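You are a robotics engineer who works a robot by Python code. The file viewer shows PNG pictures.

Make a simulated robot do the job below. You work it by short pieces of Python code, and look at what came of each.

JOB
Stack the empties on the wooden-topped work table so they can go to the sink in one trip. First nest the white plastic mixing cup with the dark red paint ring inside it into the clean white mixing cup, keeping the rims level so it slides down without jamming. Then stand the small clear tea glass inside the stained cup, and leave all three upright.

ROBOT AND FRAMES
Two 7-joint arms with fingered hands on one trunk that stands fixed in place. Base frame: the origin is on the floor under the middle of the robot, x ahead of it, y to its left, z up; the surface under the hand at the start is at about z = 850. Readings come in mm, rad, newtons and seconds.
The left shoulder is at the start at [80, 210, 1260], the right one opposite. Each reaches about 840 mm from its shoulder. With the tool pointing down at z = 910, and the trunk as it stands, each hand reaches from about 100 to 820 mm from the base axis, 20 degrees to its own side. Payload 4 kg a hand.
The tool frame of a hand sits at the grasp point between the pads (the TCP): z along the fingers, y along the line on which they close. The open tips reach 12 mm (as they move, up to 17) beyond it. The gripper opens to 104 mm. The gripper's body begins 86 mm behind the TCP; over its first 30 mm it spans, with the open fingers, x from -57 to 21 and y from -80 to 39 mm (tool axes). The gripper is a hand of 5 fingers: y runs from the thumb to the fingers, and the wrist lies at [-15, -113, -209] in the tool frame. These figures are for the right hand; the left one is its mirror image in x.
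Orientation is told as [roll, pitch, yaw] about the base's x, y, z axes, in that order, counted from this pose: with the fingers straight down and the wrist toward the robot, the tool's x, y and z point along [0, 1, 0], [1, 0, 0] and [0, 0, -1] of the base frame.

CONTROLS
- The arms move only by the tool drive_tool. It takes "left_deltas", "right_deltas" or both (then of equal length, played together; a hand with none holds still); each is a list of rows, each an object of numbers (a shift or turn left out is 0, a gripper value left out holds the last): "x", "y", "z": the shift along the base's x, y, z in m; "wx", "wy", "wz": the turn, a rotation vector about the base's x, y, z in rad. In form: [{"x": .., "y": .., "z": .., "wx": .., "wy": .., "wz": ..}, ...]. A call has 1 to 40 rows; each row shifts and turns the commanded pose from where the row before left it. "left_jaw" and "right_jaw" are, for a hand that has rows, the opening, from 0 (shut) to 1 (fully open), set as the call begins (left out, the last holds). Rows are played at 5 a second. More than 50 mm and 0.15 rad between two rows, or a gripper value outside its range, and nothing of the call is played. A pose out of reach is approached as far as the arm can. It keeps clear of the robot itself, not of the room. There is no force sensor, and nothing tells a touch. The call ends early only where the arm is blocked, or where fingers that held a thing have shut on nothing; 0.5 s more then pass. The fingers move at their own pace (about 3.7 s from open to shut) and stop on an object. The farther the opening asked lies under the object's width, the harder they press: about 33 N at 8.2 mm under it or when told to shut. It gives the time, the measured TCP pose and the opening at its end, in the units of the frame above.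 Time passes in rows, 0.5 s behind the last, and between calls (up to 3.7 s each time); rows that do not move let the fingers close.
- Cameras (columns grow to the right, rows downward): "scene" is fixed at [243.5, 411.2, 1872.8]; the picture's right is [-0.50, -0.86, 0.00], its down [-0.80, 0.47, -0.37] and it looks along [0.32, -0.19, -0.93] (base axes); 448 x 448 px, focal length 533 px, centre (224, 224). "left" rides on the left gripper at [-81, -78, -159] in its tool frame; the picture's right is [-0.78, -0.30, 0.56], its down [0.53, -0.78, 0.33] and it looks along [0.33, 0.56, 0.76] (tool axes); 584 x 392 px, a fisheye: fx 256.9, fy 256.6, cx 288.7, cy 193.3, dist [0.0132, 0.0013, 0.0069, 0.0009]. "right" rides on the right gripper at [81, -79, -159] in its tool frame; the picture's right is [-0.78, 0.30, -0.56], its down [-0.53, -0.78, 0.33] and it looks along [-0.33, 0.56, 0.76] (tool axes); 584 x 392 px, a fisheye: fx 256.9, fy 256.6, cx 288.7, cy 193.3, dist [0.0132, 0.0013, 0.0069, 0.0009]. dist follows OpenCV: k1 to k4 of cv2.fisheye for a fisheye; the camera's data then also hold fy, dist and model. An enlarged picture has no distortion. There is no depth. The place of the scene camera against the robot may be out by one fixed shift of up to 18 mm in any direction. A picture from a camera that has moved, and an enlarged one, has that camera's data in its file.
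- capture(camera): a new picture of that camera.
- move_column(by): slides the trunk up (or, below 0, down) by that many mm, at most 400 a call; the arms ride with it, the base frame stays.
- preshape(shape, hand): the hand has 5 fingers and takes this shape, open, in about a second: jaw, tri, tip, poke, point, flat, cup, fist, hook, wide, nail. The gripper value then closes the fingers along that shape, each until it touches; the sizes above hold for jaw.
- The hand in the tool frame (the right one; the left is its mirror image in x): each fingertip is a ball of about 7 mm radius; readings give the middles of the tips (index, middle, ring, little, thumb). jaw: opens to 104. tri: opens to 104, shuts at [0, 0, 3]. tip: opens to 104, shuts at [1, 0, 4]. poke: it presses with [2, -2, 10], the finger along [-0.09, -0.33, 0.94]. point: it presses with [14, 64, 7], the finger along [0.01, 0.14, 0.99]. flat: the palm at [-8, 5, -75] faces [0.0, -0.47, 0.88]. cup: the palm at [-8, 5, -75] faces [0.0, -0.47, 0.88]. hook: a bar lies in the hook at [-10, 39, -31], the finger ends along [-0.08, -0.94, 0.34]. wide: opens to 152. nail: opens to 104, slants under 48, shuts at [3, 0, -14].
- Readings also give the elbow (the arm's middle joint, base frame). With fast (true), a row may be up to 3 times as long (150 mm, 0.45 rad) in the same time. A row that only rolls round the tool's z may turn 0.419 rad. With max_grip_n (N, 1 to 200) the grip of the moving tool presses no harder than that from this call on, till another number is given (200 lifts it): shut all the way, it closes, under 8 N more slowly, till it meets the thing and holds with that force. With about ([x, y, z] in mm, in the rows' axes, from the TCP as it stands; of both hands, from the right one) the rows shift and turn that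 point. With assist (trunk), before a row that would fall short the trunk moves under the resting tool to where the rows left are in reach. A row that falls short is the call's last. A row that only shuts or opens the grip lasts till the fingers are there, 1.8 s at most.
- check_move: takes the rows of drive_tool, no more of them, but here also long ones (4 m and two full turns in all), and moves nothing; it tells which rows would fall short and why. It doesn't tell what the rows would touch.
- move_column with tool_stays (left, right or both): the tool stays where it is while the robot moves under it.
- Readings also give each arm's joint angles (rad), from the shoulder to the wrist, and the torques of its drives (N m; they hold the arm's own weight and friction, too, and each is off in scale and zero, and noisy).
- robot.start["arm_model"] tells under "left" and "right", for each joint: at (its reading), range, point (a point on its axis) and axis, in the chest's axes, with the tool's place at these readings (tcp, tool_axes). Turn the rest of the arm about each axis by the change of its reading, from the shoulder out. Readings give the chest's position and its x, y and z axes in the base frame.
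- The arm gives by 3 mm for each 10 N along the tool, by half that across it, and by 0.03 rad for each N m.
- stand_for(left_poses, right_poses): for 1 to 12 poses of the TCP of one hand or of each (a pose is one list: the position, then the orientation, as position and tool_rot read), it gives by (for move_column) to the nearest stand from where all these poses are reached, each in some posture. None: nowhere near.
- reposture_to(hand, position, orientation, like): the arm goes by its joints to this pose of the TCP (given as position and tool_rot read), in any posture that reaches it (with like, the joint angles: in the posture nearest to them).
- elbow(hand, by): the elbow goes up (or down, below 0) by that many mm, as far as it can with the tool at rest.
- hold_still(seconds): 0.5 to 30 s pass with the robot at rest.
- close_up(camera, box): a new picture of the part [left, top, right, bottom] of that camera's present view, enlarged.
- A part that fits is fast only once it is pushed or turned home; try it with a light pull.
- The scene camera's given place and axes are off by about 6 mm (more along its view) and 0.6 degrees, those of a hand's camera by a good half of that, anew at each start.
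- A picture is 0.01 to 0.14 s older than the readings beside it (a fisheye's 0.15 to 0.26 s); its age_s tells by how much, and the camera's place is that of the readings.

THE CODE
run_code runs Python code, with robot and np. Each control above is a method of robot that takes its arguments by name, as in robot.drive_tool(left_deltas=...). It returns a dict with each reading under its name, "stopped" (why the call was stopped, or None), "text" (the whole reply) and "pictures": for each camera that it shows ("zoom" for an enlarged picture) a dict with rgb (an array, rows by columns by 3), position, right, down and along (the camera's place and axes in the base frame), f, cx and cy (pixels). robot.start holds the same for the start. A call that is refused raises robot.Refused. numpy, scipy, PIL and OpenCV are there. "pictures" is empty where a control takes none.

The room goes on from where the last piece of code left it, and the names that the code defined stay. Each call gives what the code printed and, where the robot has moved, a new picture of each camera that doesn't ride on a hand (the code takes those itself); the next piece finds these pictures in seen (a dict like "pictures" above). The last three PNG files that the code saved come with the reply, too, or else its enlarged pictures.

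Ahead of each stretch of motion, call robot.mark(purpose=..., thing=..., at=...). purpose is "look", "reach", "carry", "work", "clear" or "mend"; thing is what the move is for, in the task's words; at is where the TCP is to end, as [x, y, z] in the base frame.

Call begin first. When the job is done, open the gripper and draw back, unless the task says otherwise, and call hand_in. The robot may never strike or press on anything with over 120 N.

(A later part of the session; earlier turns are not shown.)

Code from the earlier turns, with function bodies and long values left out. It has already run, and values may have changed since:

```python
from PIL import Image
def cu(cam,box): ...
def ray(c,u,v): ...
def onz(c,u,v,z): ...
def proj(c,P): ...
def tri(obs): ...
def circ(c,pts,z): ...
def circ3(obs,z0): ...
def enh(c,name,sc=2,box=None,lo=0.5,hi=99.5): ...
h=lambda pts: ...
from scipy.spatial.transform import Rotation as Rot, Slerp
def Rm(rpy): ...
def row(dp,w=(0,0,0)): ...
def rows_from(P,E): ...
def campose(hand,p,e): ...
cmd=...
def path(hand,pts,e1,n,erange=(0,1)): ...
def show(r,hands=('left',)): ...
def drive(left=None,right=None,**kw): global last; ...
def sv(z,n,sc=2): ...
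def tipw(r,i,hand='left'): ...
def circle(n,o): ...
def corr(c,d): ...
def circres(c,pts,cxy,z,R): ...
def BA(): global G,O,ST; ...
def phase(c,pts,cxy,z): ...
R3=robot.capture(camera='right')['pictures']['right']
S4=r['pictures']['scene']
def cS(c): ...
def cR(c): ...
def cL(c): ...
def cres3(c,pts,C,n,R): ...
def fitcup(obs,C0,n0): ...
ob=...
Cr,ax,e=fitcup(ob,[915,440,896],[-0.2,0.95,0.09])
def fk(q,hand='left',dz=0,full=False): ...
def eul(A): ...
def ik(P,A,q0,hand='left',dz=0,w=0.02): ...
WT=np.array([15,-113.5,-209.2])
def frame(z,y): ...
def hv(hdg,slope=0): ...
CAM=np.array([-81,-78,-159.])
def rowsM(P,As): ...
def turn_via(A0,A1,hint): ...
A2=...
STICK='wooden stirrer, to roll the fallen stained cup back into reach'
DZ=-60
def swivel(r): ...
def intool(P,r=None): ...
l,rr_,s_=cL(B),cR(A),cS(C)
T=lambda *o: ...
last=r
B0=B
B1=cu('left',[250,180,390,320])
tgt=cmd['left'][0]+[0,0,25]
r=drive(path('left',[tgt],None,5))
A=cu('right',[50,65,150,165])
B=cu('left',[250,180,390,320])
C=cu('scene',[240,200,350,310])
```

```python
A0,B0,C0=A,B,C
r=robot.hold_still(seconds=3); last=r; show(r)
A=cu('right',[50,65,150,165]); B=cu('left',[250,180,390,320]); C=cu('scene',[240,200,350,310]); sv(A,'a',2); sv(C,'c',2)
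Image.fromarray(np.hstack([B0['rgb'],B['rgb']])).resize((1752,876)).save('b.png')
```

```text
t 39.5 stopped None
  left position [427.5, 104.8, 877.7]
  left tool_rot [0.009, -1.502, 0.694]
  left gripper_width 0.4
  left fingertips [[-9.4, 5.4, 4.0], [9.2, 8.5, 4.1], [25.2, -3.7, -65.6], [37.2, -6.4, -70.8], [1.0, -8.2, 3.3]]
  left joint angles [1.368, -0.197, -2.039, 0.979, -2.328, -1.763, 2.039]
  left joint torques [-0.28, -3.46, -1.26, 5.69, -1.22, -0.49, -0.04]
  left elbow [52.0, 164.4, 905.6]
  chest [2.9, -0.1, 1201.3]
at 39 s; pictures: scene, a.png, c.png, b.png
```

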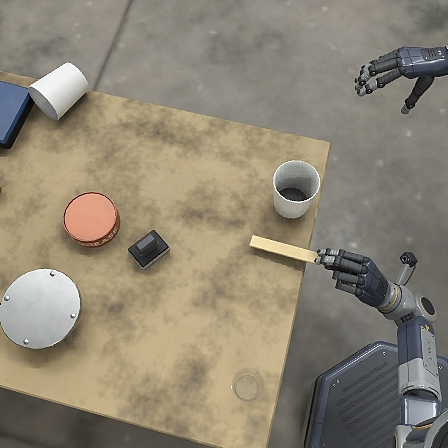

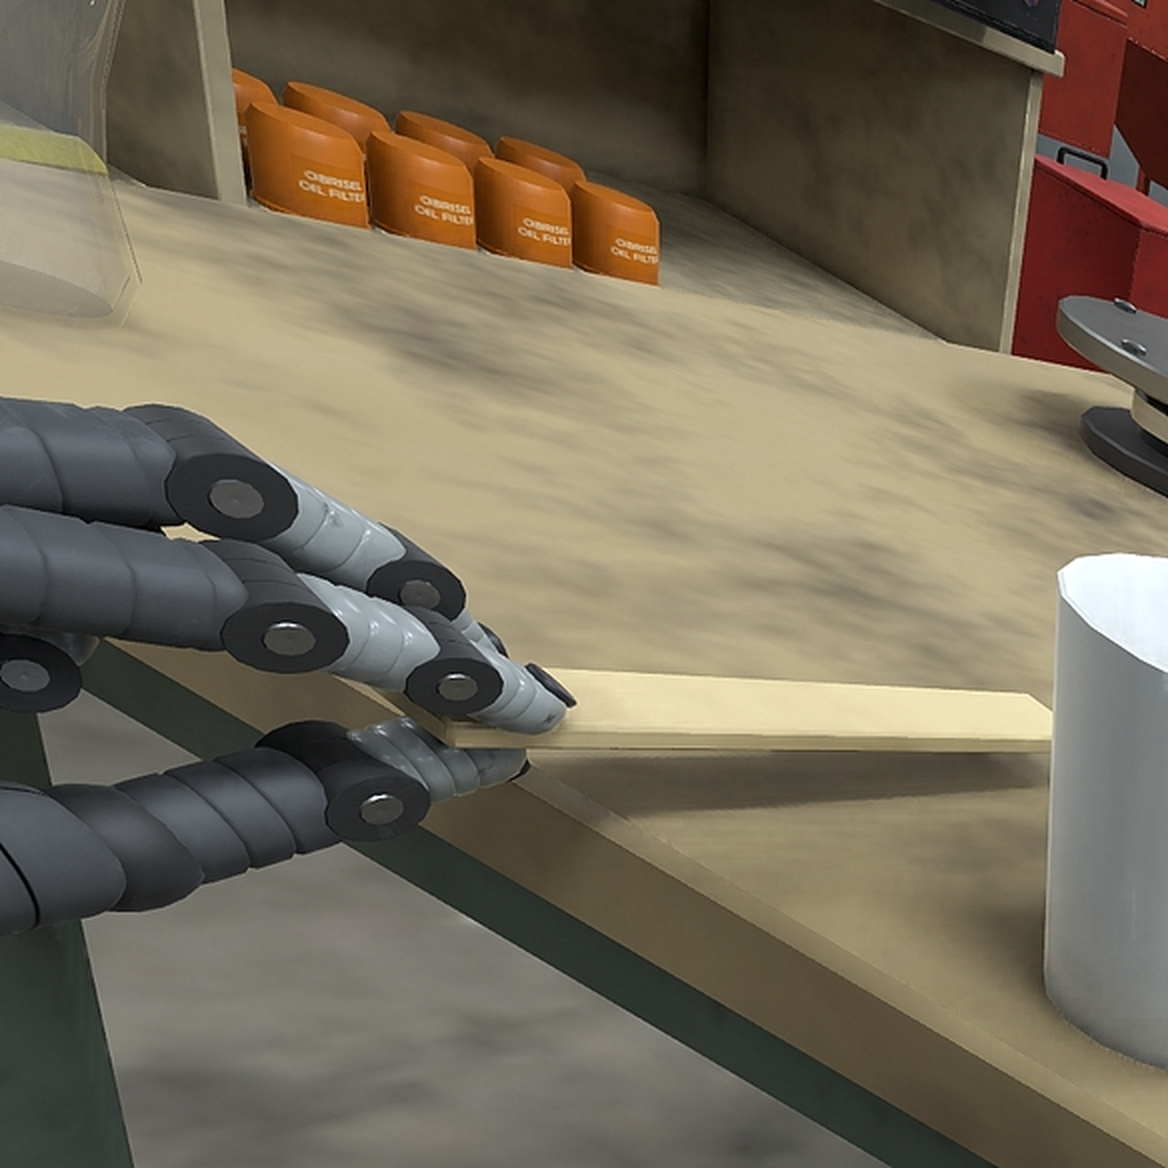

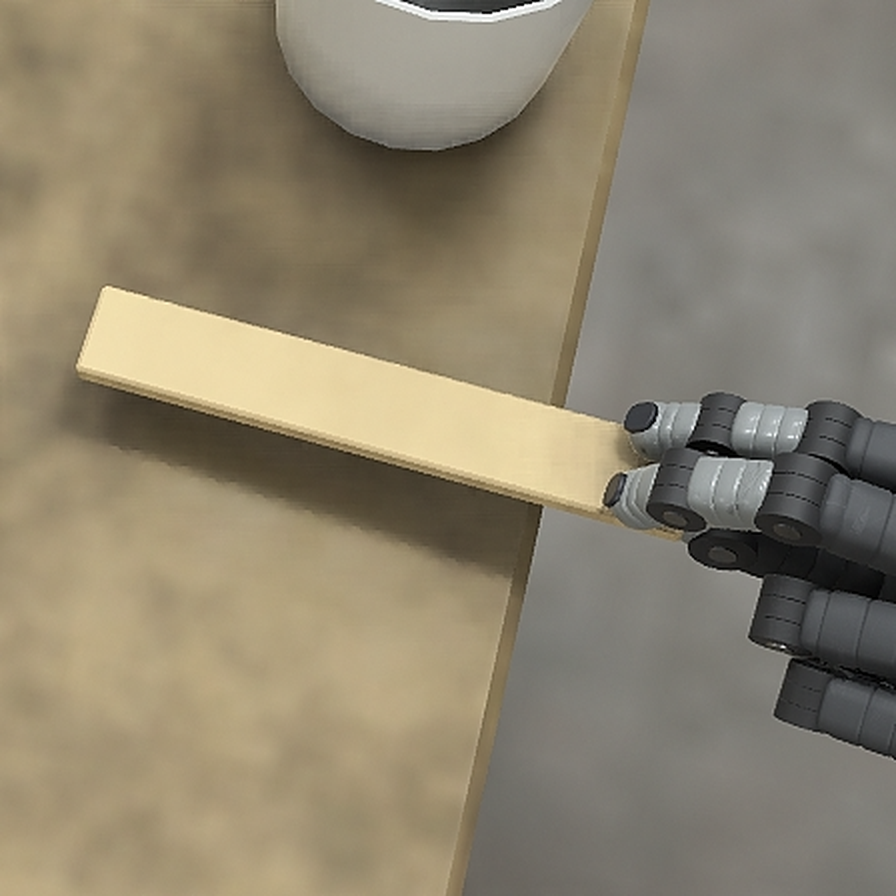

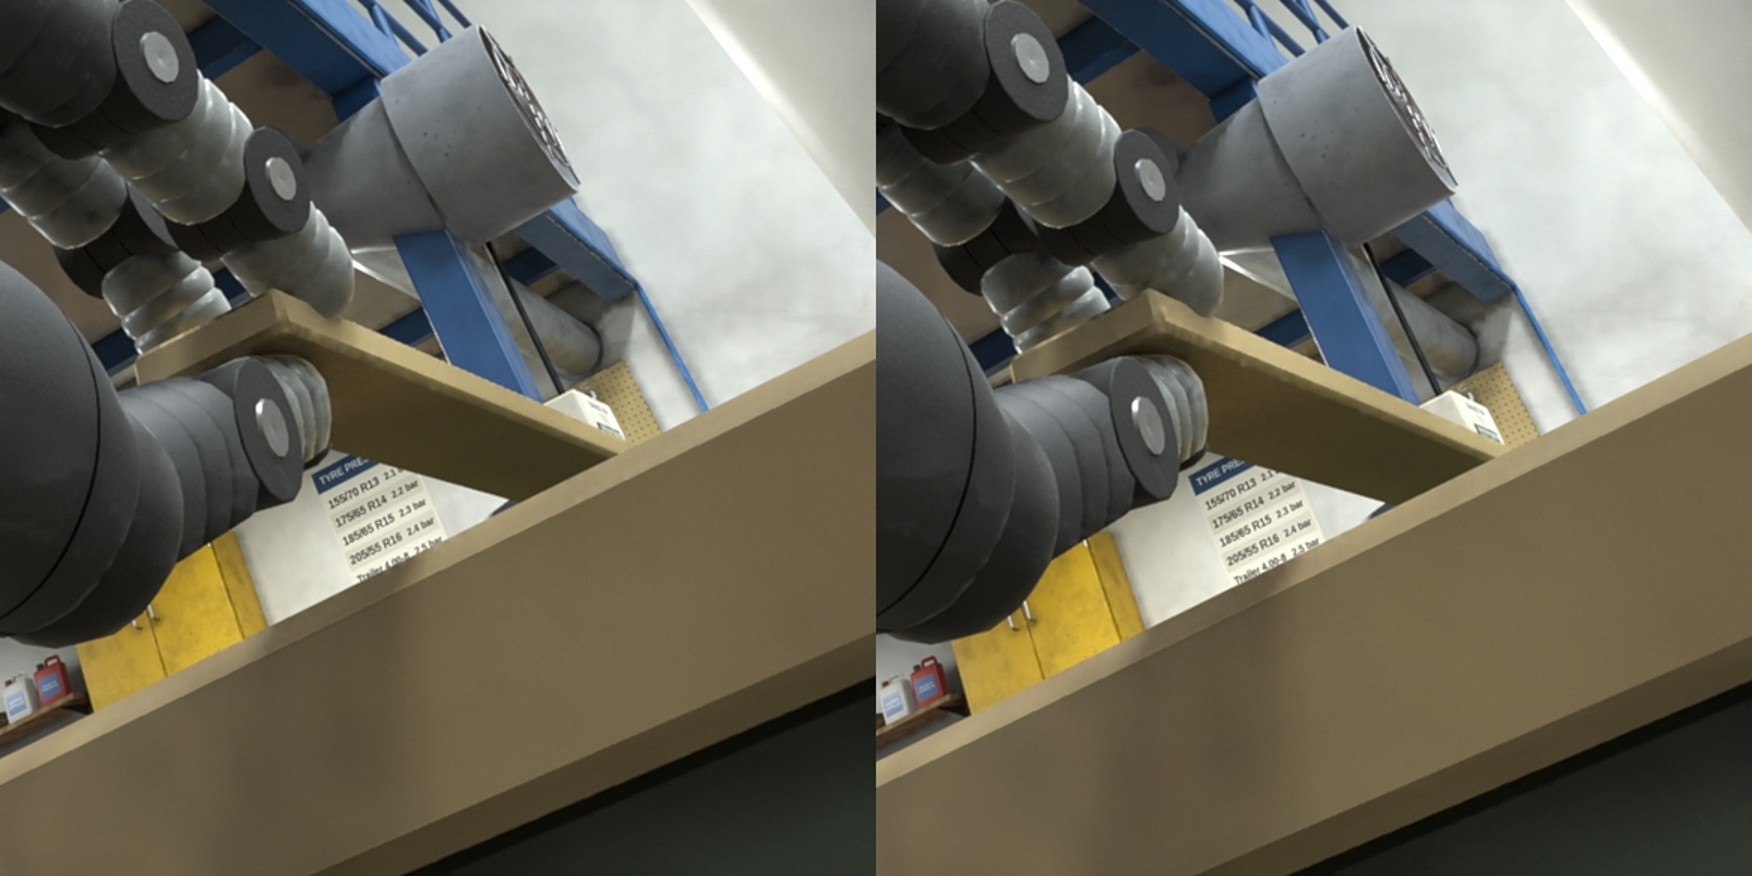

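```python
OBS={'glass':(297.5,351.8,29,936),'clean':(567.8,80.2,45,951),'block':(622.5,382,42,905),'tin':(731,452,56,892),'disc':(600,600,80,915)}
print('disc',circ(cS(S4),h([(0,612),(82,537),(162,612),(80,697)]),910))
def dcyl(X,o):
    X=np.atleast_2d(X);return np.hypot(np.maximum(np.hypot(X[:,0]-o[0],X[:,1]-o[1])-o[2],0),np.maximum(X[:,2]-o[3],0))
def dtab(X):
    X=np.atleast_2d(X);a=np.maximum((565-X[:,0]-X[:,1])/1.414,0);b=np.maximum((X[:,0]-X[:,1]-716)/1.414,0)
    return np.sqrt(a**2+b**2+np.maximum(X[:,2]-851,0)**2)
def elbow_at(S_,W,sw):
    d=np.linalg.norm(W-S_);u=(W-S_)/d;l=np.cross([0,0,1],u);l/=np.linalg.norm(l);up=np.cross(u,l);rr=np.sqrt(max(301**2-d*d/4,400))
    return (S_+W)/2+rr*(np.cos(np.radians(sw))*l+np.sin(np.radians(sw))*up)
def gaps(P,A,dz,sws=range(-120,1,10)):
    S_=np.array([80,210,1261.+dz]);W=P+A@WT;out={}
    def upd(k,X,rad):
        for n,o in list(OBS.items())+[('table',None)]:
            g=float(((dtab(X) if o is None else dcyl(X,o))-rad).min());out[k+'-'+n]=min(out.get(k+'-'+n,1e9),g)
    for sw in sws:
        E=elbow_at(S_,W,sw);upd('elbow',E,64);upd('arm',np.r_[np.linspace(S_,E,15),np.linspace(E,W,15)],45)
    upd('wrist',W,58);upd('cam',P+A@CAM,30);upd('hand',np.linspace(W,P+A@np.array([15,-20,-95]),8),42)
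    return out
def worst(Ps,Es,dz,sws=range(-120,1,10),lim=70):
    w={}
    for i,(P,e) in enumerate(zip(Ps,Es)):
        for k,v in gaps(np.array(P),Rm(e),dz,sws).items():
            if k not in w or v<w[k][0]: w[k]=(round(v),i)
    return {k:v for k,v in w.items() if v[0]<lim}
TIP=np.array([0,-13,142.])
def reachpose(tip,dz,Dw=598,tipt=None,hdg=None):
    tipt=TIP if tipt is None else tipt
    S_=np.array([80,210,1261.+dz]);hh=np.arctan2(tip[1]-210,tip[0]-80)+0.03 if hdg is None else hdg
    best=None
    for sl in np.arange(10,70,0.1):
        e=(0,-(np.pi/2-np.radians(sl)),hh);A=Rm(e);P=tip-A@tipt;d=np.linalg.norm(P+A@WT-S_)
        if best is None or d<best[0]: best=(d,sl,P,e)
    return best
side=np.cross(ax,[0,0,1]);side/=np.linalg.norm(side);upv=np.cross(side,ax)
for dz in (-150,-170,-190,-210):
  for al in (10,15,20):
    s_=20;Rr_=44.6-0.0885*s_;tip=Cr-s_*ax+Rr_*(np.cos(np.radians(al))*upv-np.sin(np.radians(al))*side)
    d,sl,P,e=reachpose(tip,dz);print(dz,al,tip.round(),round(d,1),round(sl,1),P.round(),worst([P],[e],dz))
```

```text
disc (array([605.4, 606.5,  74.1]), 0.09)
-150 10 [1024.  403.  935.] 613.5 26.3 [ 905.  375. 1010.] {'elbow-glass': (61, 0), 'arm-block': (54, 0), 'wrist-block': (41, 0), 'hand-block': (57, 0)}
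-150 15 [1020.  402.  934.] 610.1 26.4 [ 902.  374. 1009.] {'elbow-glass': (61, 0), 'arm-block': (53, 0), 'wrist-block': (40, 0), 'hand-block': (56, 0)}
-150 20 [1017.  400.  933.] 606.8 26.5 [ 899.  373. 1008.] {'elbow-glass': (60, 0), 'arm-block': (52, 0), 'wrist-block': (39, 0), 'hand-block': (55, 0)}
-170 10 [1024.  403.  935.] 610.1 25.2 [ 904.  375. 1007.] {'elbow-glass': (51, 0), 'arm-glass': (68, 0), 'arm-block': (47, 0), 'wrist-block': (34, 0), 'wrist-tin': (69, 0), 'hand-block': (50, 0)}
-170 15 [1020.  402.  934.] 606.6 25.2 [ 901.  373. 1007.] {'elbow-glass': (50, 0), 'arm-glass': (67, 0), 'arm-block': (46, 0), 'wrist-block': (33, 0), 'hand-block': (49, 0)}
-170 20 [1017.  400.  933.] 603.3 25.3 [ 897.  372. 1006.] {'elbow-glass': (49, 0), 'arm-glass': (67, 0), 'arm-block': (45, 0), 'wrist-block': (32, 0), 'hand-block': (48, 0)}
-190 10 [1024.  403.  935.] 607.1 24.0 [ 903.  374. 1005.] {'elbow-glass': (40, 0), 'arm-glass': (56, 0), 'arm-block': (39, 0), 'wrist-block': (27, 0), 'wrist-tin': (64, 0), 'hand-block': (43, 0)}
-190 15 [1020.  402.  934.] 603.6 24.1 [ 899.  373. 1004.] {'elbow-glass': (39, 0), 'arm-glass': (56, 0), 'arm-block': (39, 0), 'wrist-block': (26, 0), 'wrist-tin': (65, 0), 'hand-block': (42, 0)}
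-190 20 [1017.  400.  933.] 600.3 24.2 [ 896.  372. 1003.] {'elbow-glass': (36, 0), 'arm-glass': (53, 0), 'arm-block': (38, 0), 'wrist-block': (25, 0), 'wrist-tin': (67, 0), 'hand-block': (41, 0)}
-210 10 [1024.  403.  935.] 604.5 22.8 [ 901.  374. 1002.] {'elbow-glass': (30, 0), 'arm-glass': (45, 0), 'arm-block': (31, 0), 'wrist-block': (19, 0), 'wrist-tin': (59, 0), 'hand-block': (35, 0)}
-210 15 [1020.  402.  934.] 601.0 22.9 [ 898.  373. 1002.] {'elbow-glass': (29, 0), 'arm-glass': (45, 0), 'arm-block': (31, 0), 'wrist-block': (19, 0), 'wrist-tin': (60, 0), 'wrist-table': (69, 0), 'hand-block': (35, 0)}
-210 20 [1017.  400.  933.] 597.6 23.0 [ 895.  372. 1001.] {'elbow-glass': (13, 0), 'elbow-table': (64, 0), 'arm-glass': (29, 0), 'arm-block': (29, 0), 'wrist-block': (18, 0), 'wrist-tin': (62, 0), 'wrist-table': (69, 0), 'hand-block': (34, 0)}
at 39 s; pictures: none, as the robot has not moved
```

```python
s_=18;al=23;Rr_=44.6-0.0885*s_;tip=Cr-s_*ax+Rr_*(np.cos(np.radians(al))*upv-np.sin(np.radians(al))*side)
d,sl,Pz,ez=reachpose(tip+[0,0,12],-190);print(d,sl,Pz,ez)
sav=cmd['left'];cmd['left']=[sav[0]+[0,0,60],sav[1]]
a=path('left',[(425,115,1080),(520,230,1220),(720,335,1225),Pz+[0,0,190]],ez,30,erange=(0.1,0.7))
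cmd['left']=sav
print(worst(*a,0));print(max(np.linalg.norm(np.diff(a[0],axis=0),axis=1)))
print(robot.check_move(left_deltas=rows_from(*a))['text'])
print([ (p+Rm(e)@TIP).round().tolist() for p,e in zip(*a)][::3])
```

```text
596.2776115393576 23.49999999999995 [ 892.39760533  372.77511503 1013.26010812] (0, np.float64(-1.16064395257623), np.float64(0.23227214620127218))
{'elbow-glass': (34, 8), 'arm-glass': (53, 8)}
37.79057451422619
every row is in reach
left fingertips at the last pose, as now bent (base frame): [[902.0, 366.0, 1146.0], [898.0, 383.0, 1148.0], [827.0, 383.0, 1164.0], [819.0, 393.0, 1165.0], [893.0, 374.0, 1133.0]]
[[534.0, 194.0, 917.0], [534.0, 196.0, 935.0], [537.0, 204.0, 986.0], [555.0, 218.0, 1055.0], [600.0, 251.0, 1121.0], [680.0, 293.0, 1157.0], [777.0, 331.0, 1156.0], [871.0, 364.0, 1150.0], [947.0, 386.0, 1143.0], [997.0, 398.0, 1137.0], [1014.0, 402.0, 1135.0]]
at 39 s; pictures: scene
```

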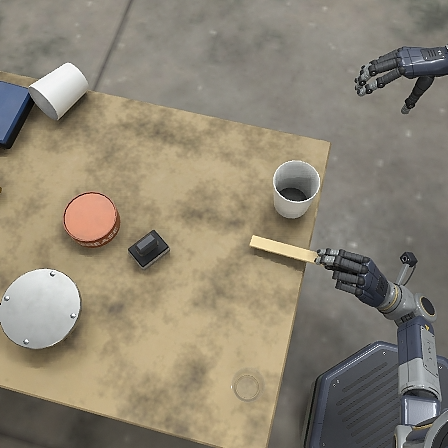

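```python
def column(by,**kw):
    global DZ,last
    r=robot.move_column(by=by,**kw); DZ+=by; last=r
    for h_ in cmd:
        if kw.get('tool_stays') not in (h_,'both'): cmd[h_][0]=cmd[h_][0]+[0,0,by]
    show(r); return r
robot.mark(purpose='mend',thing=STICK,at=(Pz+[0,0,190]).round().tolist())
r=column(60)
t=robot.check_move(left_deltas=rows_from(*a))['text']; print(t)
if t.startswith('every row'):
    r=drive(a); print(swivel(r))
    L6=robot.capture(camera='left')['pictures']['left']; R6=robot.capture(camera='right')['pictures']['right']; sv(L6,'a'); sv(R6,'b')
```

```text
t 40.8 stopped None
  left position [428.0, 103.7, 938.3]
  left tool_rot [0.011, -1.501, 0.692]
  left gripper_width 0.4
  left fingertips [[-9.4, 5.4, 4.0], [9.2, 8.5, 4.1], [25.2, -3.7, -65.6], [37.2, -6.4, -70.8], [1.0, -8.2, 3.3]]
  left joint angles [1.361, -0.204, -2.019, 0.976, -2.339, -1.758, 2.044]
  left joint torques [-0.99, -3.2, -1.23, 5.47, -1.11, -0.36, -0.07]
  left elbow [51.9, 162.1, 963.1]
  chest [3.1, -1.7, 1260.5]
every row is in reach
left fingertips at the last pose, as now bent (base frame): [[901.0, 365.0, 1206.0], [898.0, 383.0, 1207.0], [827.0, 382.0, 1224.0], [819.0, 393.0, 1224.0], [893.0, 373.0, 1193.0]]
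t 47.2 stopped None
  left position [896.4, 374.8, 1201.2]
  left tool_rot [-0.003, -1.166, 0.233]
  left gripper_width 0.3
  left fingertips [[-9.4, 5.4, 4.0], [9.2, 8.5, 4.1], [25.2, -3.7, -65.6], [37.2, -6.4, -70.8], [1.0, -8.2, 3.3]]
  left joint angles [0.276, 1.405, -1.089, 0.141, -1.834, -0.353, 2.901]
  left joint torques [-0.39, 16.48, -0.04, 4.65, -0.11, -1.07, -0.06]
  left elbow [357.9, 308.2, 1201.7]
  chest [5.0, 1.0, 1261.4]
(601, 42, -27)
at 47 s; pictures: scene, a.png, b.png
```

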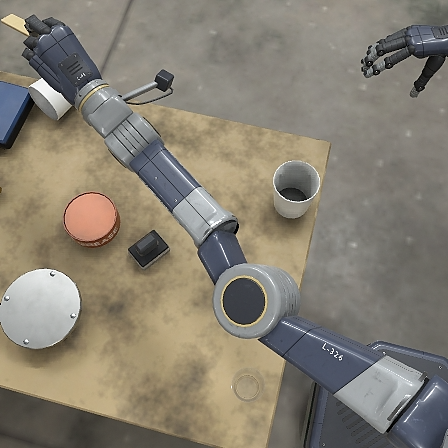

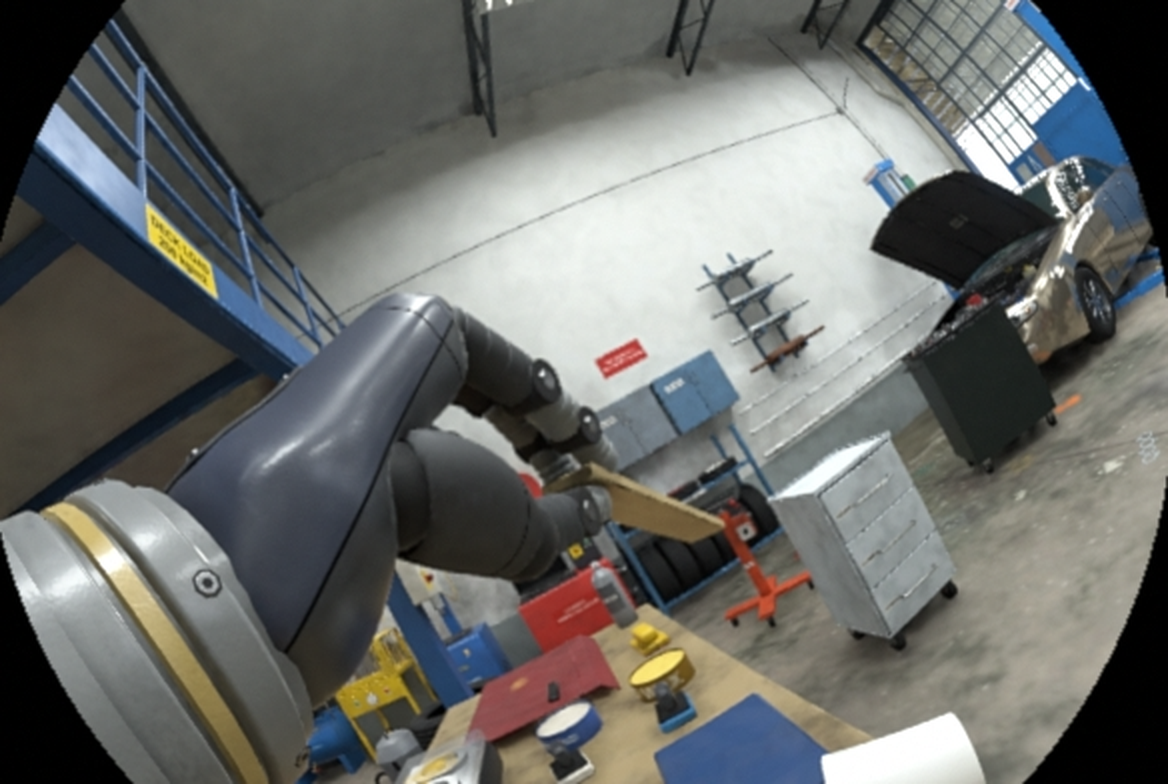

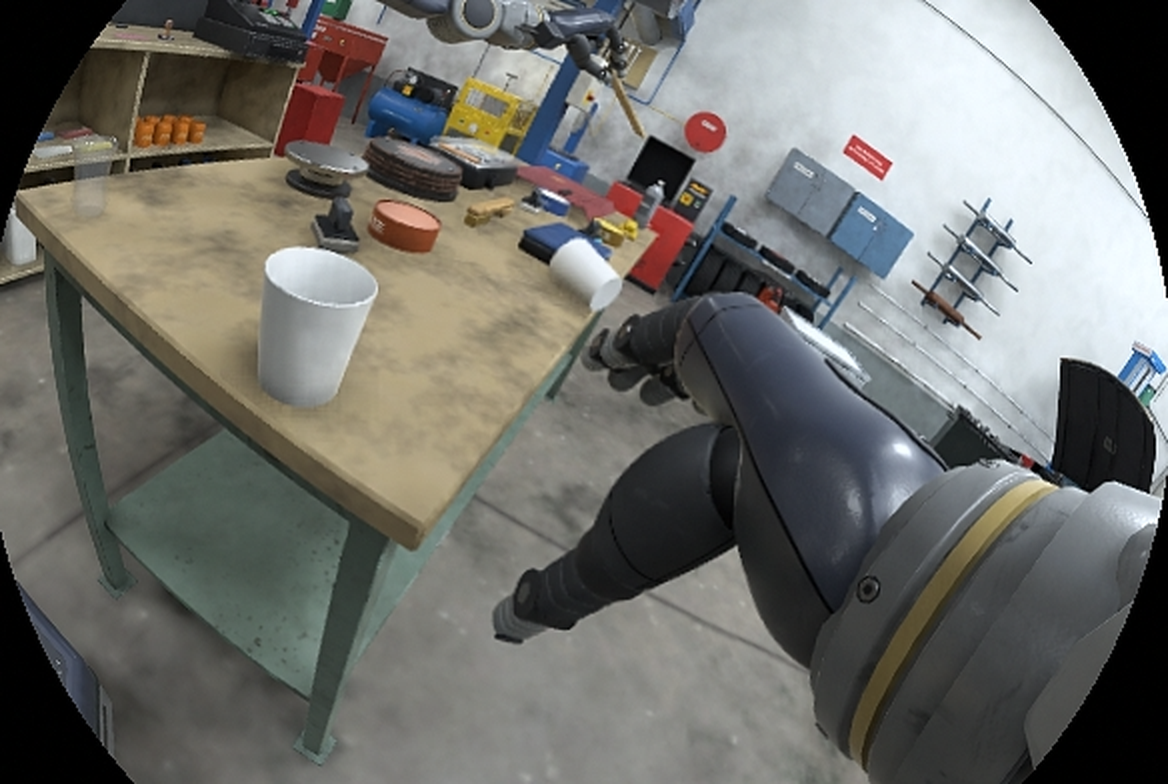

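```python
A=cu('right',[280,15,340,75]); B=cu('left',[265,200,375,310]); sv(A,'a',2); sv(B,'b',2)
print('block top',tri([(cR(A2),322,272),(cS(S4),147,242)]))
```

```text
Traceback (most recent call last):
  File "code39", line 3, in <module>
    print('block top',tri([(cR(A2),322,272),(cS(S4),147,242)]))
                            ~~^^^^
  File "code19", line 3, in cR
    def cR(c): return corr(c,G['R']+ST['R1'])
                      ~~~~^^^^^^^^^^^^^^^^^^^
  File "code13", line 26, in corr
    A=np.c_[c['right'],c['down'],c['along']]; c=dict(c); c['position']=c['position']+A@d[:3]
            ~^^^^^^^^^
IndexError: only integers, slices (`:`), ellipsis (`...`), numpy.newaxis (`None`) and integer or boolean arrays are valid indices
at 47 s; pictures: a.png, b.png
```

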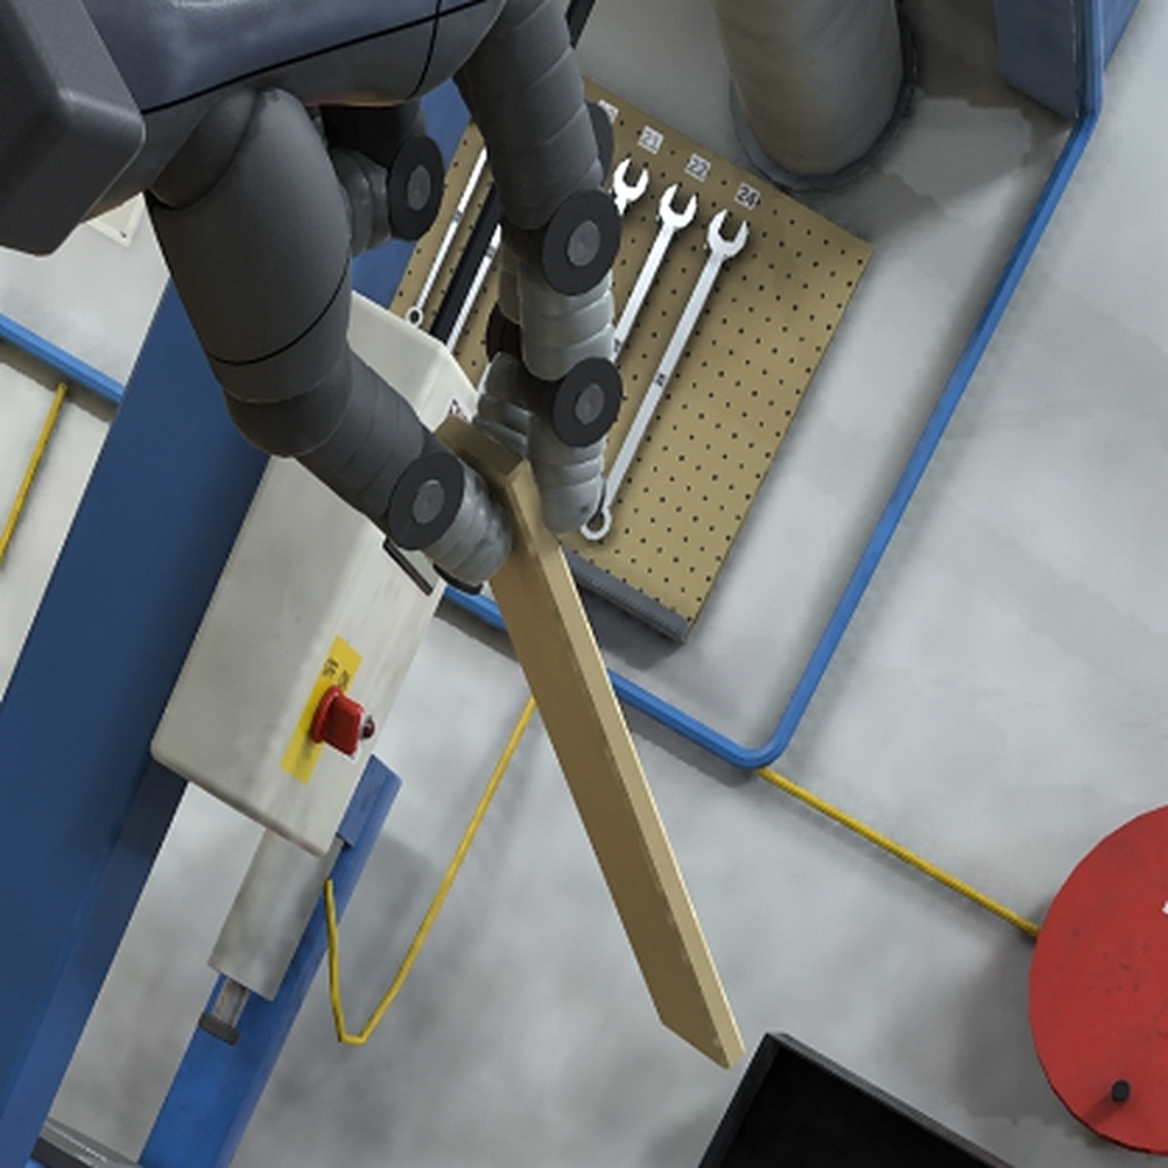

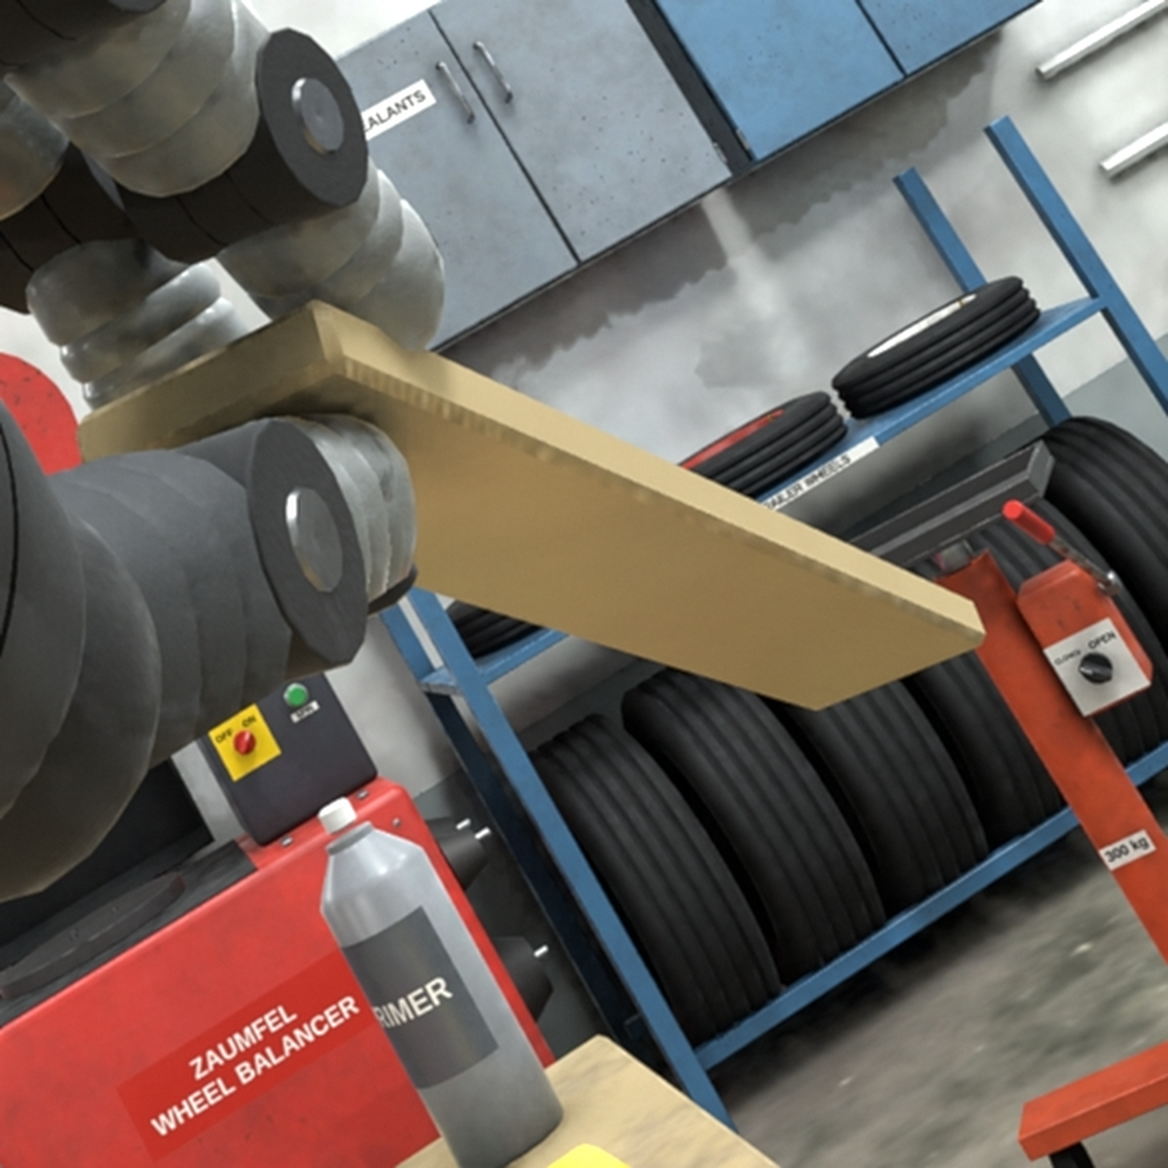

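```python
l,rr_=cL(B),cR(A)
for n,o in (('tipR',T((l,980,640),(rr_,728,1068))),('tipL',T((l,815,710),(rr_,664,1024))),('endR',T((l,338,372),(rr_,507,482)))): print(n,o[0].round(1),o[1],intool(o[0]))
print('block top',tri([(cR(R3),171,99),(cS(S4),147,242)]))
robot.mark(purpose='mend',thing=STICK,at=[896,375,1041])
r=column(-160); print(swivel(r))
R6=robot.capture(camera='right')['pictures']['right']; sv(R6,'c')
A=cu('right',[240,45,345,150]); B=cu('left',[300,225,440,365]); sv(A,'a',2); sv(B,'b',2)
```

```text
tipR [1018.3  398.8 1139.5] [1.0, 1.0] [ -4.4  -7.8 138.4]
tipL [1013.3  420.2 1140.7] [1.0, 1.0] [ 17.6  -6.7 138. ]
endR [ 886.4  362.4 1200.1] [0.4, 0.4] [ -9.8  -6.  -11.2]
block top (array([617.14389673, 381.1053888 , 913.67999521]), [0.6, 0.6])
t 49.8 stopped None
  left position [895.4, 375.4, 1043.2]
  left tool_rot [-0.001, -1.166, 0.233]
  left gripper_width 0.3
  left fingertips [[-9.4, 5.4, 4.0], [9.2, 8.5, 4.1], [25.2, -3.7, -65.6], [37.2, -6.4, -70.8], [1.0, -8.2, 3.3]]
  left joint angles [0.269, 1.408, -1.089, 0.129, -1.845, -0.353, 2.915]
  left joint torques [-0.64, 16.42, -0.83, 3.45, -0.26, -1.25, 0.01]
  left elbow [361.4, 305.3, 1041.5]
  chest [5.0, -0.2, 1101.0]
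(600, 39, -30)
at 50 s; pictures: scene, c.png, a.png, b.png
```

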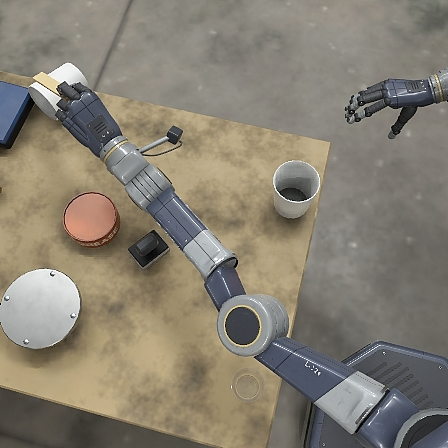

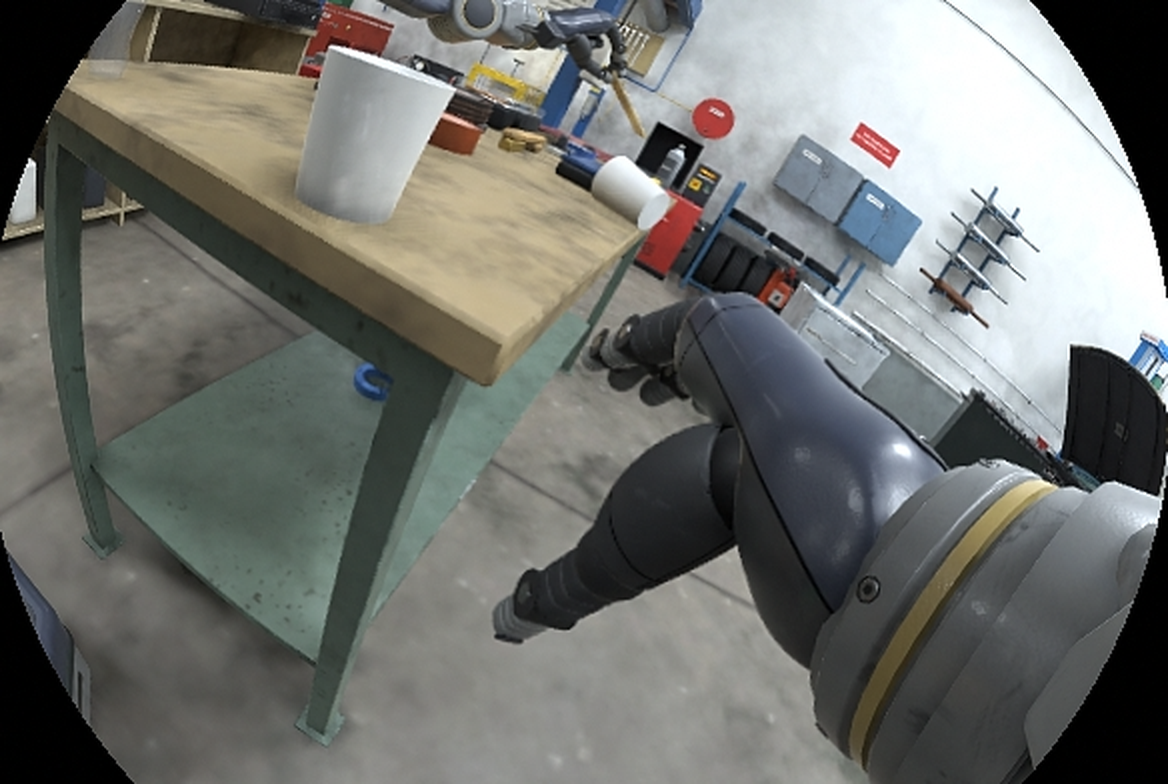

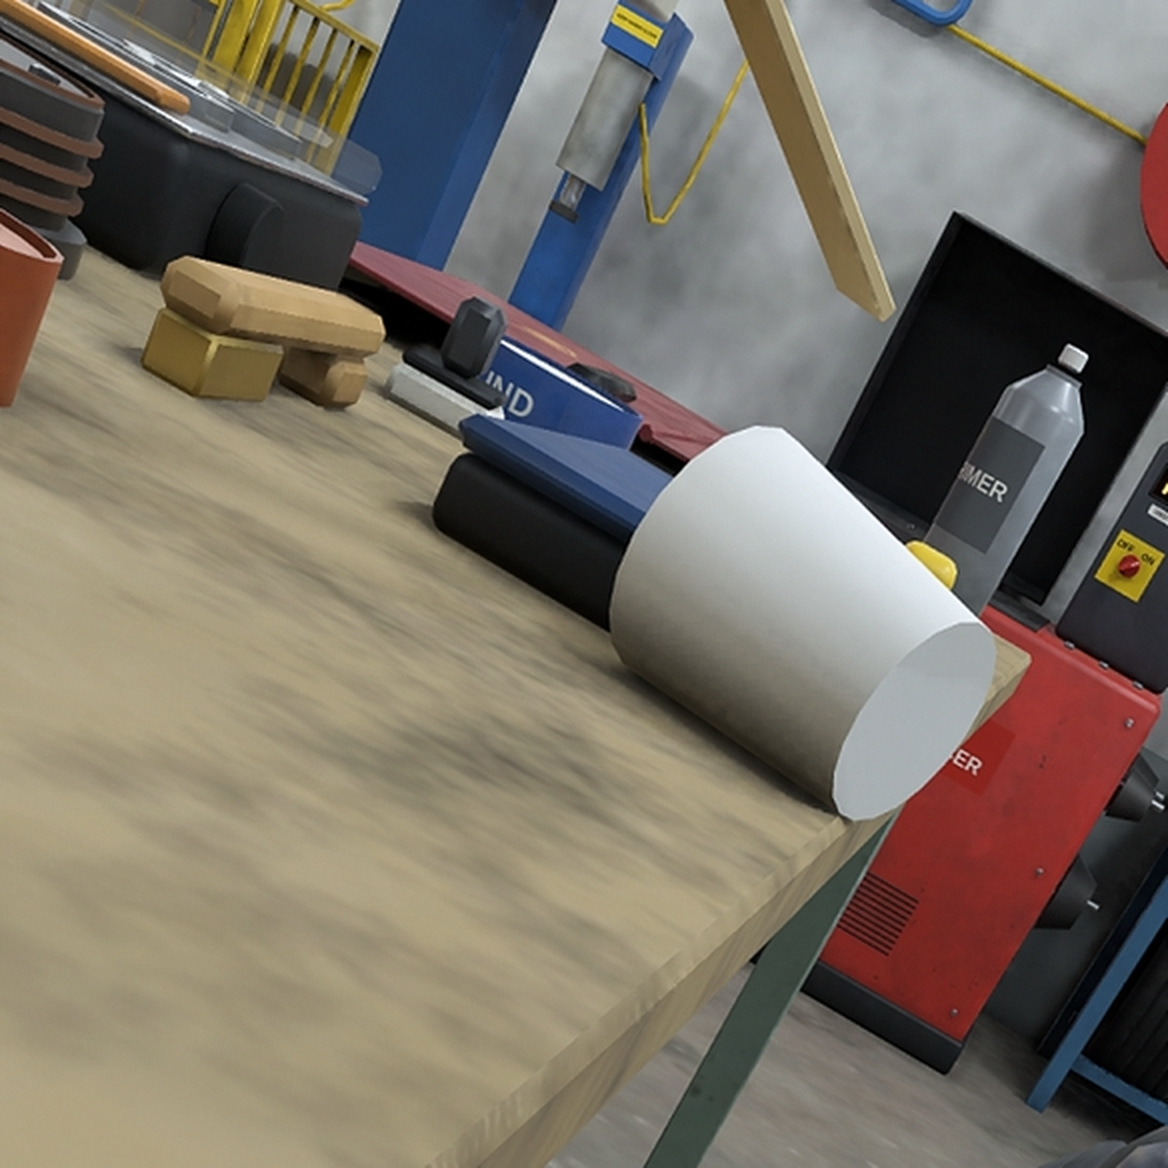

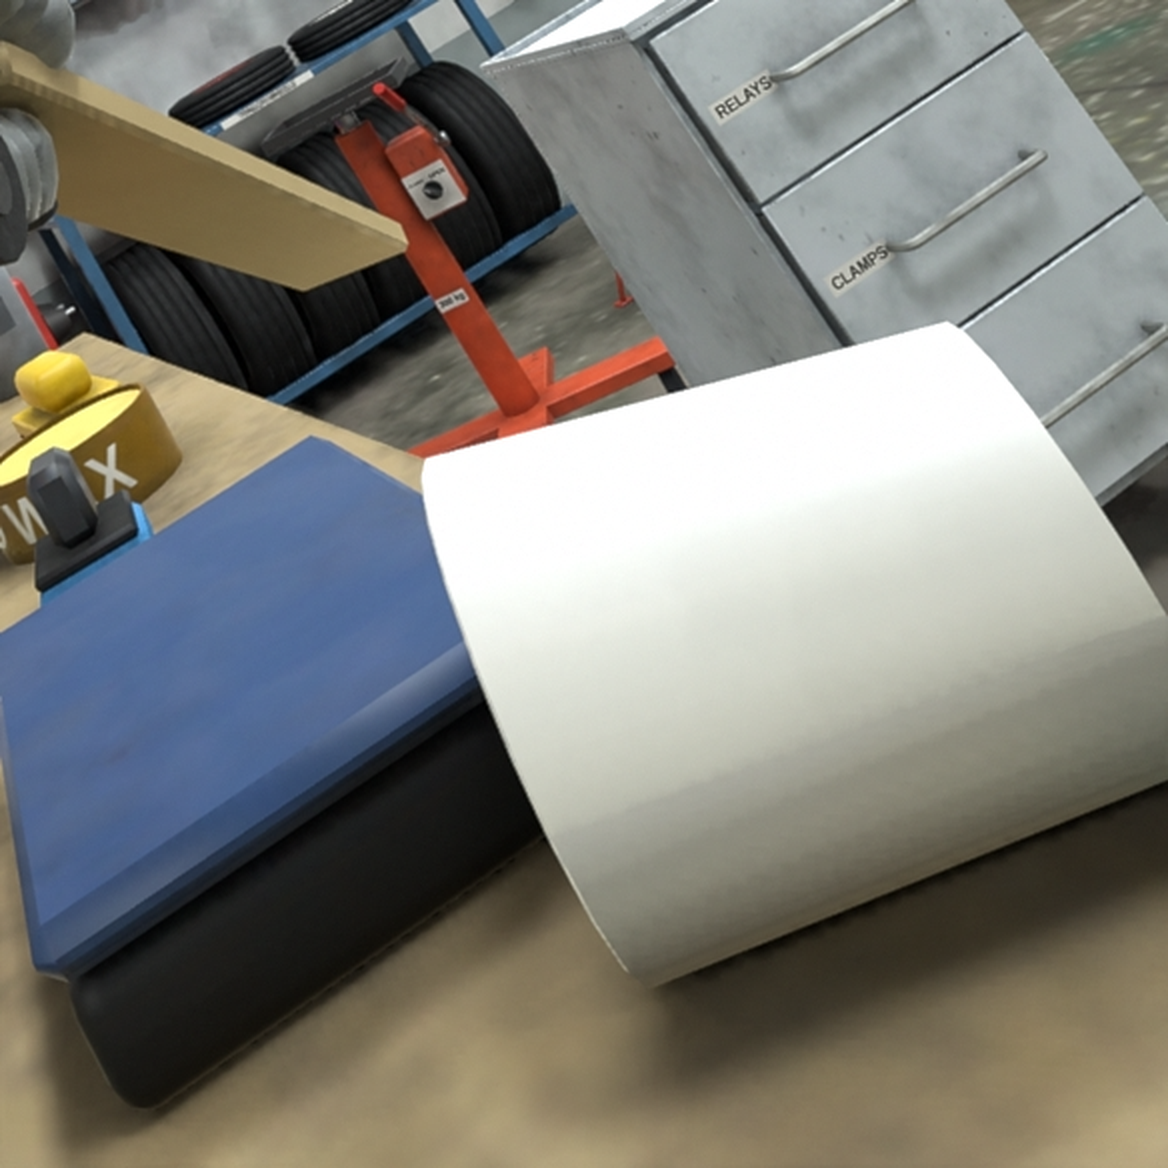

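```python
l,rr_=cL(B),cR(A)
tR=T((l,404,251),(rr_,883,321));tL=T((l,303,291),(rr_,838,290));print(tR,tL,intool(tR[0]),intool(tL[0]))
ob2=[(l,'rim',h([(422,470),(426,510),(442,567),(465,640),(493,715),(525,792),(562,866),(597,928),(626,969),(650,986)])),
(l,'base',h([(950,322),(975,340),(1008,377),(1045,425),(1088,487),(1128,551),(1165,612)])),
(rr_,'rim',h([(781,428),(755,426),(722,437),(688,464),(654,503),(627,548),(613,590),(610,630),(622,660)])),
(rr_,'base',h([(832,785),(838,748),(858,710),(888,671),(920,642),(952,625),(978,623),(993,635),(996,665),(988,700),(968,738),(938,776),(905,803),(873,818),(848,820),(835,808)]))]
Cr2,ax2,e=fitcup(ob2,Cr,ax);print(Cr2.round(1),ax2.round(3),e)
Cr3,ax3,e=fitcup(ob2[:2]+ob[:2],Cr,ax);print('L+S',Cr3.round(1),ax3.round(3),e)
def incup(P,C,n):
    sd=np.cross(n,[0,0,1]);sd/=np.linalg.norm(sd);u=np.cross(sd,n);v=np.array(P)-C;s_=-v@n
    return dict(s=round(float(s_),1),side=round(float(v@sd),1),up=round(float(v@u),1),gap=round(float(np.hypot(v@sd,v@u)-(44.6-0.0885*s_)),1),al=round(float(np.degrees(np.arctan2(-v@sd,v@u)))))
print(incup(tR[0],Cr2,ax2),incup(tL[0],Cr2,ax2))
C=cu('scene',[15,50,105,140]);sv(C,'c')
```

```text
(array([1015.45182728,  395.95335776,  981.56361067]), [0.6, 0.6]) (array([1009.79087921,  416.3101036 ,  983.08245781]), [0.3, 0.3]) [ -7.6  -8.8 136. ] [ 13.5  -7.7 134.7]
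[1019.   424.9  896.7] [-0.331  0.939  0.093] 0.40525039347582525
L+S [1022.5  427.3  894.6] [-0.349  0.932  0.092] 0.5058135038928003
{'s': 18.1, 'side': -13.0, 'up': 86.9, 'gap': 44.9, 'al': 9} {'s': -3.0, 'side': -11.6, 'up': 86.4, 'gap': 42.4, 'al': 8}
at 50 s; pictures: c.png
```

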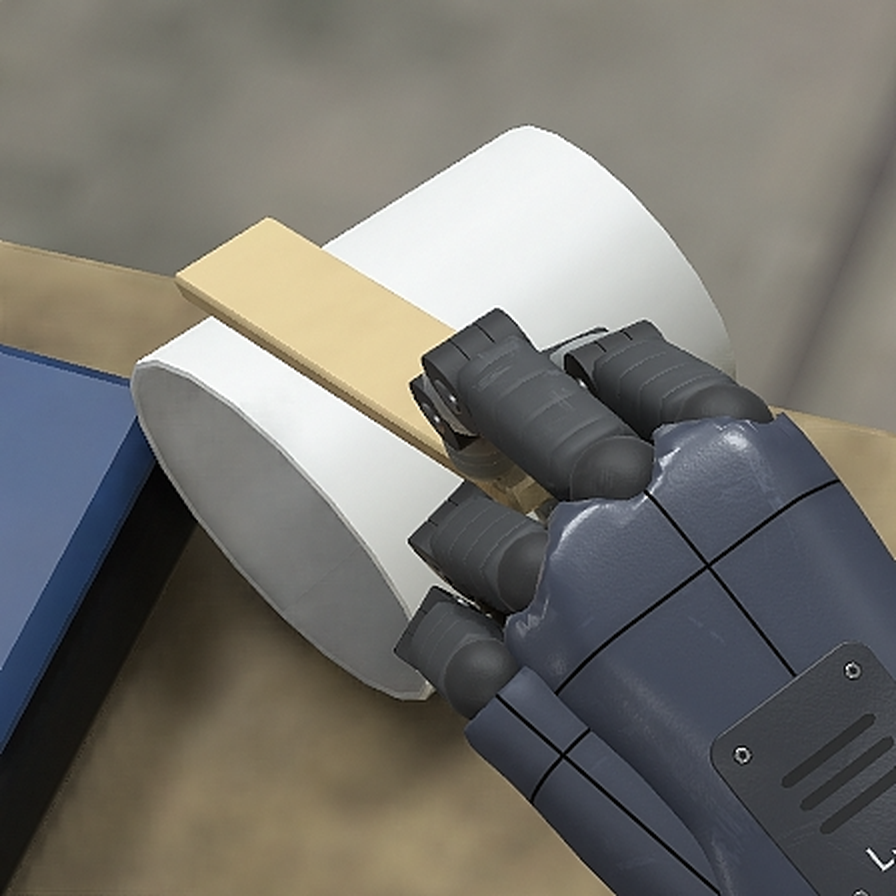

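```python
OBS['block']=(620,382,30,915)
print('L+S tip',T((l,303,291),(cS(C),183,294)),intool(T((l,303,291),(cS(C),183,294))[0]))
TIP=(intool(tR[0])+intool(tL[0]))/2; print(TIP)
cmd['left']=[np.array(last['left_position'],float),np.array(last['left_tool_rot'],float)]
def rolled(C,n,dist):
    # cup pose after its section 20 mm under the rim has rolled dist mm toward the robot
    apex=C-n*(44.9/0.0885); Rz_=Rot.from_rotvec([0,0,dist/489.]).as_matrix(); return apex+Rz_@(C-apex),Rz_@n
def surf(C,n,s_,al):
    sd=np.cross(n,[0,0,1]);sd/=np.linalg.norm(sd);u=np.cross(sd,n);return C-s_*n+(44.6-0.0885*s_)*(np.cos(np.radians(al))*u-np.sin(np.radians(al))*sd)
def tp(tip,sl,hdg):
    e=np.array((0,-(np.pi/2-np.radians(sl)),np.radians(hdg)));return np.array(tip)-Rm(e)@TIP,e
al0=16.5;dl=5
p0=cmd['left'][0]+[0,0,-30];e0=cmd['left'][1];t0=p0+Rm(e0)@TIP;print(t0)
t1=surf(Cr2,ax2,19,al0)-[0,0,dl]
seq=[(t0+(t1-t0)*k,23.2+2.6*k,13.35+1.6*k) for k in (0.15,0.45,0.75,0.93,1.0)]
ths=[0.5,1.5,3,5,7.5,10,12.5,15,17.5,20,22.5,25,27.5,30,32.5,35]
for th in ths:
    Cc,nn=rolled(Cr2,ax2,43*np.radians(th));k=th/35;dd=dl if th<=25 else dl*(35-th)/10
    seq.append((surf(Cc,nn,19,al0+th)-[0,0,dd],25.8+11*k**0.7,15+16*k**0.7))
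tE=seq[-1][0]
seq+=[(tE+[-3,-1,3],37,31),(tE+[-4,-1.5,8],37,31)]
P=[p0]+[tp(*s__)[0] for s__ in seq];E=[e0]+[tp(*s__)[1] for s__ in seq]
for p,e,s__ in zip(P[1:],E[1:],seq):
    print(s__[0].round(1),round(float(np.linalg.norm(p+Rm(e)@WT-[80,210,1071])),1),worst([p-[3.5,0.8,0]],[e],-190,range(-70,1,10),40))
print(robot.check_move(left_deltas=rows_from(P,E))['text']); stroke=(P,E)
```

```text
L+S tip (array([1016.56914316,  421.22898715,  981.05715036]), [0.6, 0.6]) [ 16.8  -6.5 142.6]
[  2.95  -8.25 135.35]
[1012.6409044   406.11526475  952.3105071 ]
[1013.   405.1  949.1] 600.5 {'elbow-glass': (22, 0), 'arm-block': (35, 0), 'wrist-block': (25, 0)}
[1013.7  403.1  942.7] 601.7 {'elbow-glass': (27, 0), 'arm-block': (36, 0), 'wrist-block': (25, 0)}
[1014.5  401.1  936.3] 602.9 {'elbow-glass': (34, 0), 'arm-block': (37, 0), 'wrist-block': (26, 0)}
[1014.9  399.9  932.4] 603.7 {'arm-block': (38, 0), 'wrist-block': (27, 0)}
[1015.1  399.4  930.9] 604.1 {'arm-block': (38, 0), 'wrist-block': (28, 0)}
[1014.4  399.2  930.8] 603.8 {'wrist-block': (33, 0)}
[1013.   398.7  930.6] 603.0 {}
[1011.   398.   930.3] 601.9 {}
[1008.3  397.   929.7] 600.6 {'elbow-glass': (39, 0)}
[1004.9  395.8  929. ] 599.2 {'elbow-glass': (39, 0)}
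[1001.6  394.6  928.2] 598.1 {'elbow-glass': (39, 0)}
[998.3 393.3 927.3] 597.1 {}
[995.  392.1 926.4] 596.3 {}
[991.8 390.9 925.4] 595.7 {}
[988.7 389.7 924.3] 595.2 {}
[985.6 388.5 923.2] 594.8 {}
[982.5 387.3 922. ] 594.6 {}
[979.5 386.1 922. ] 594.5 {}
[976.6 384.9 921.9] 594.5 {}
[973.7 383.8 921.8] 594.6 {}
[970.9 382.6 921.6] 594.8 {}
[967.9 381.6 924.6] 592.0 {}
[966.9 381.1 929.6] 590.8 {}
every row is in reach
left fingertips at the last pose, as now bent (base frame): [[888.0, 318.0, 1048.0], [880.0, 334.0, 1050.0], [818.0, 316.0, 1083.0], [807.0, 323.0, 1084.0], [875.0, 322.0, 1038.0]]
at 50 s; pictures: scene
```

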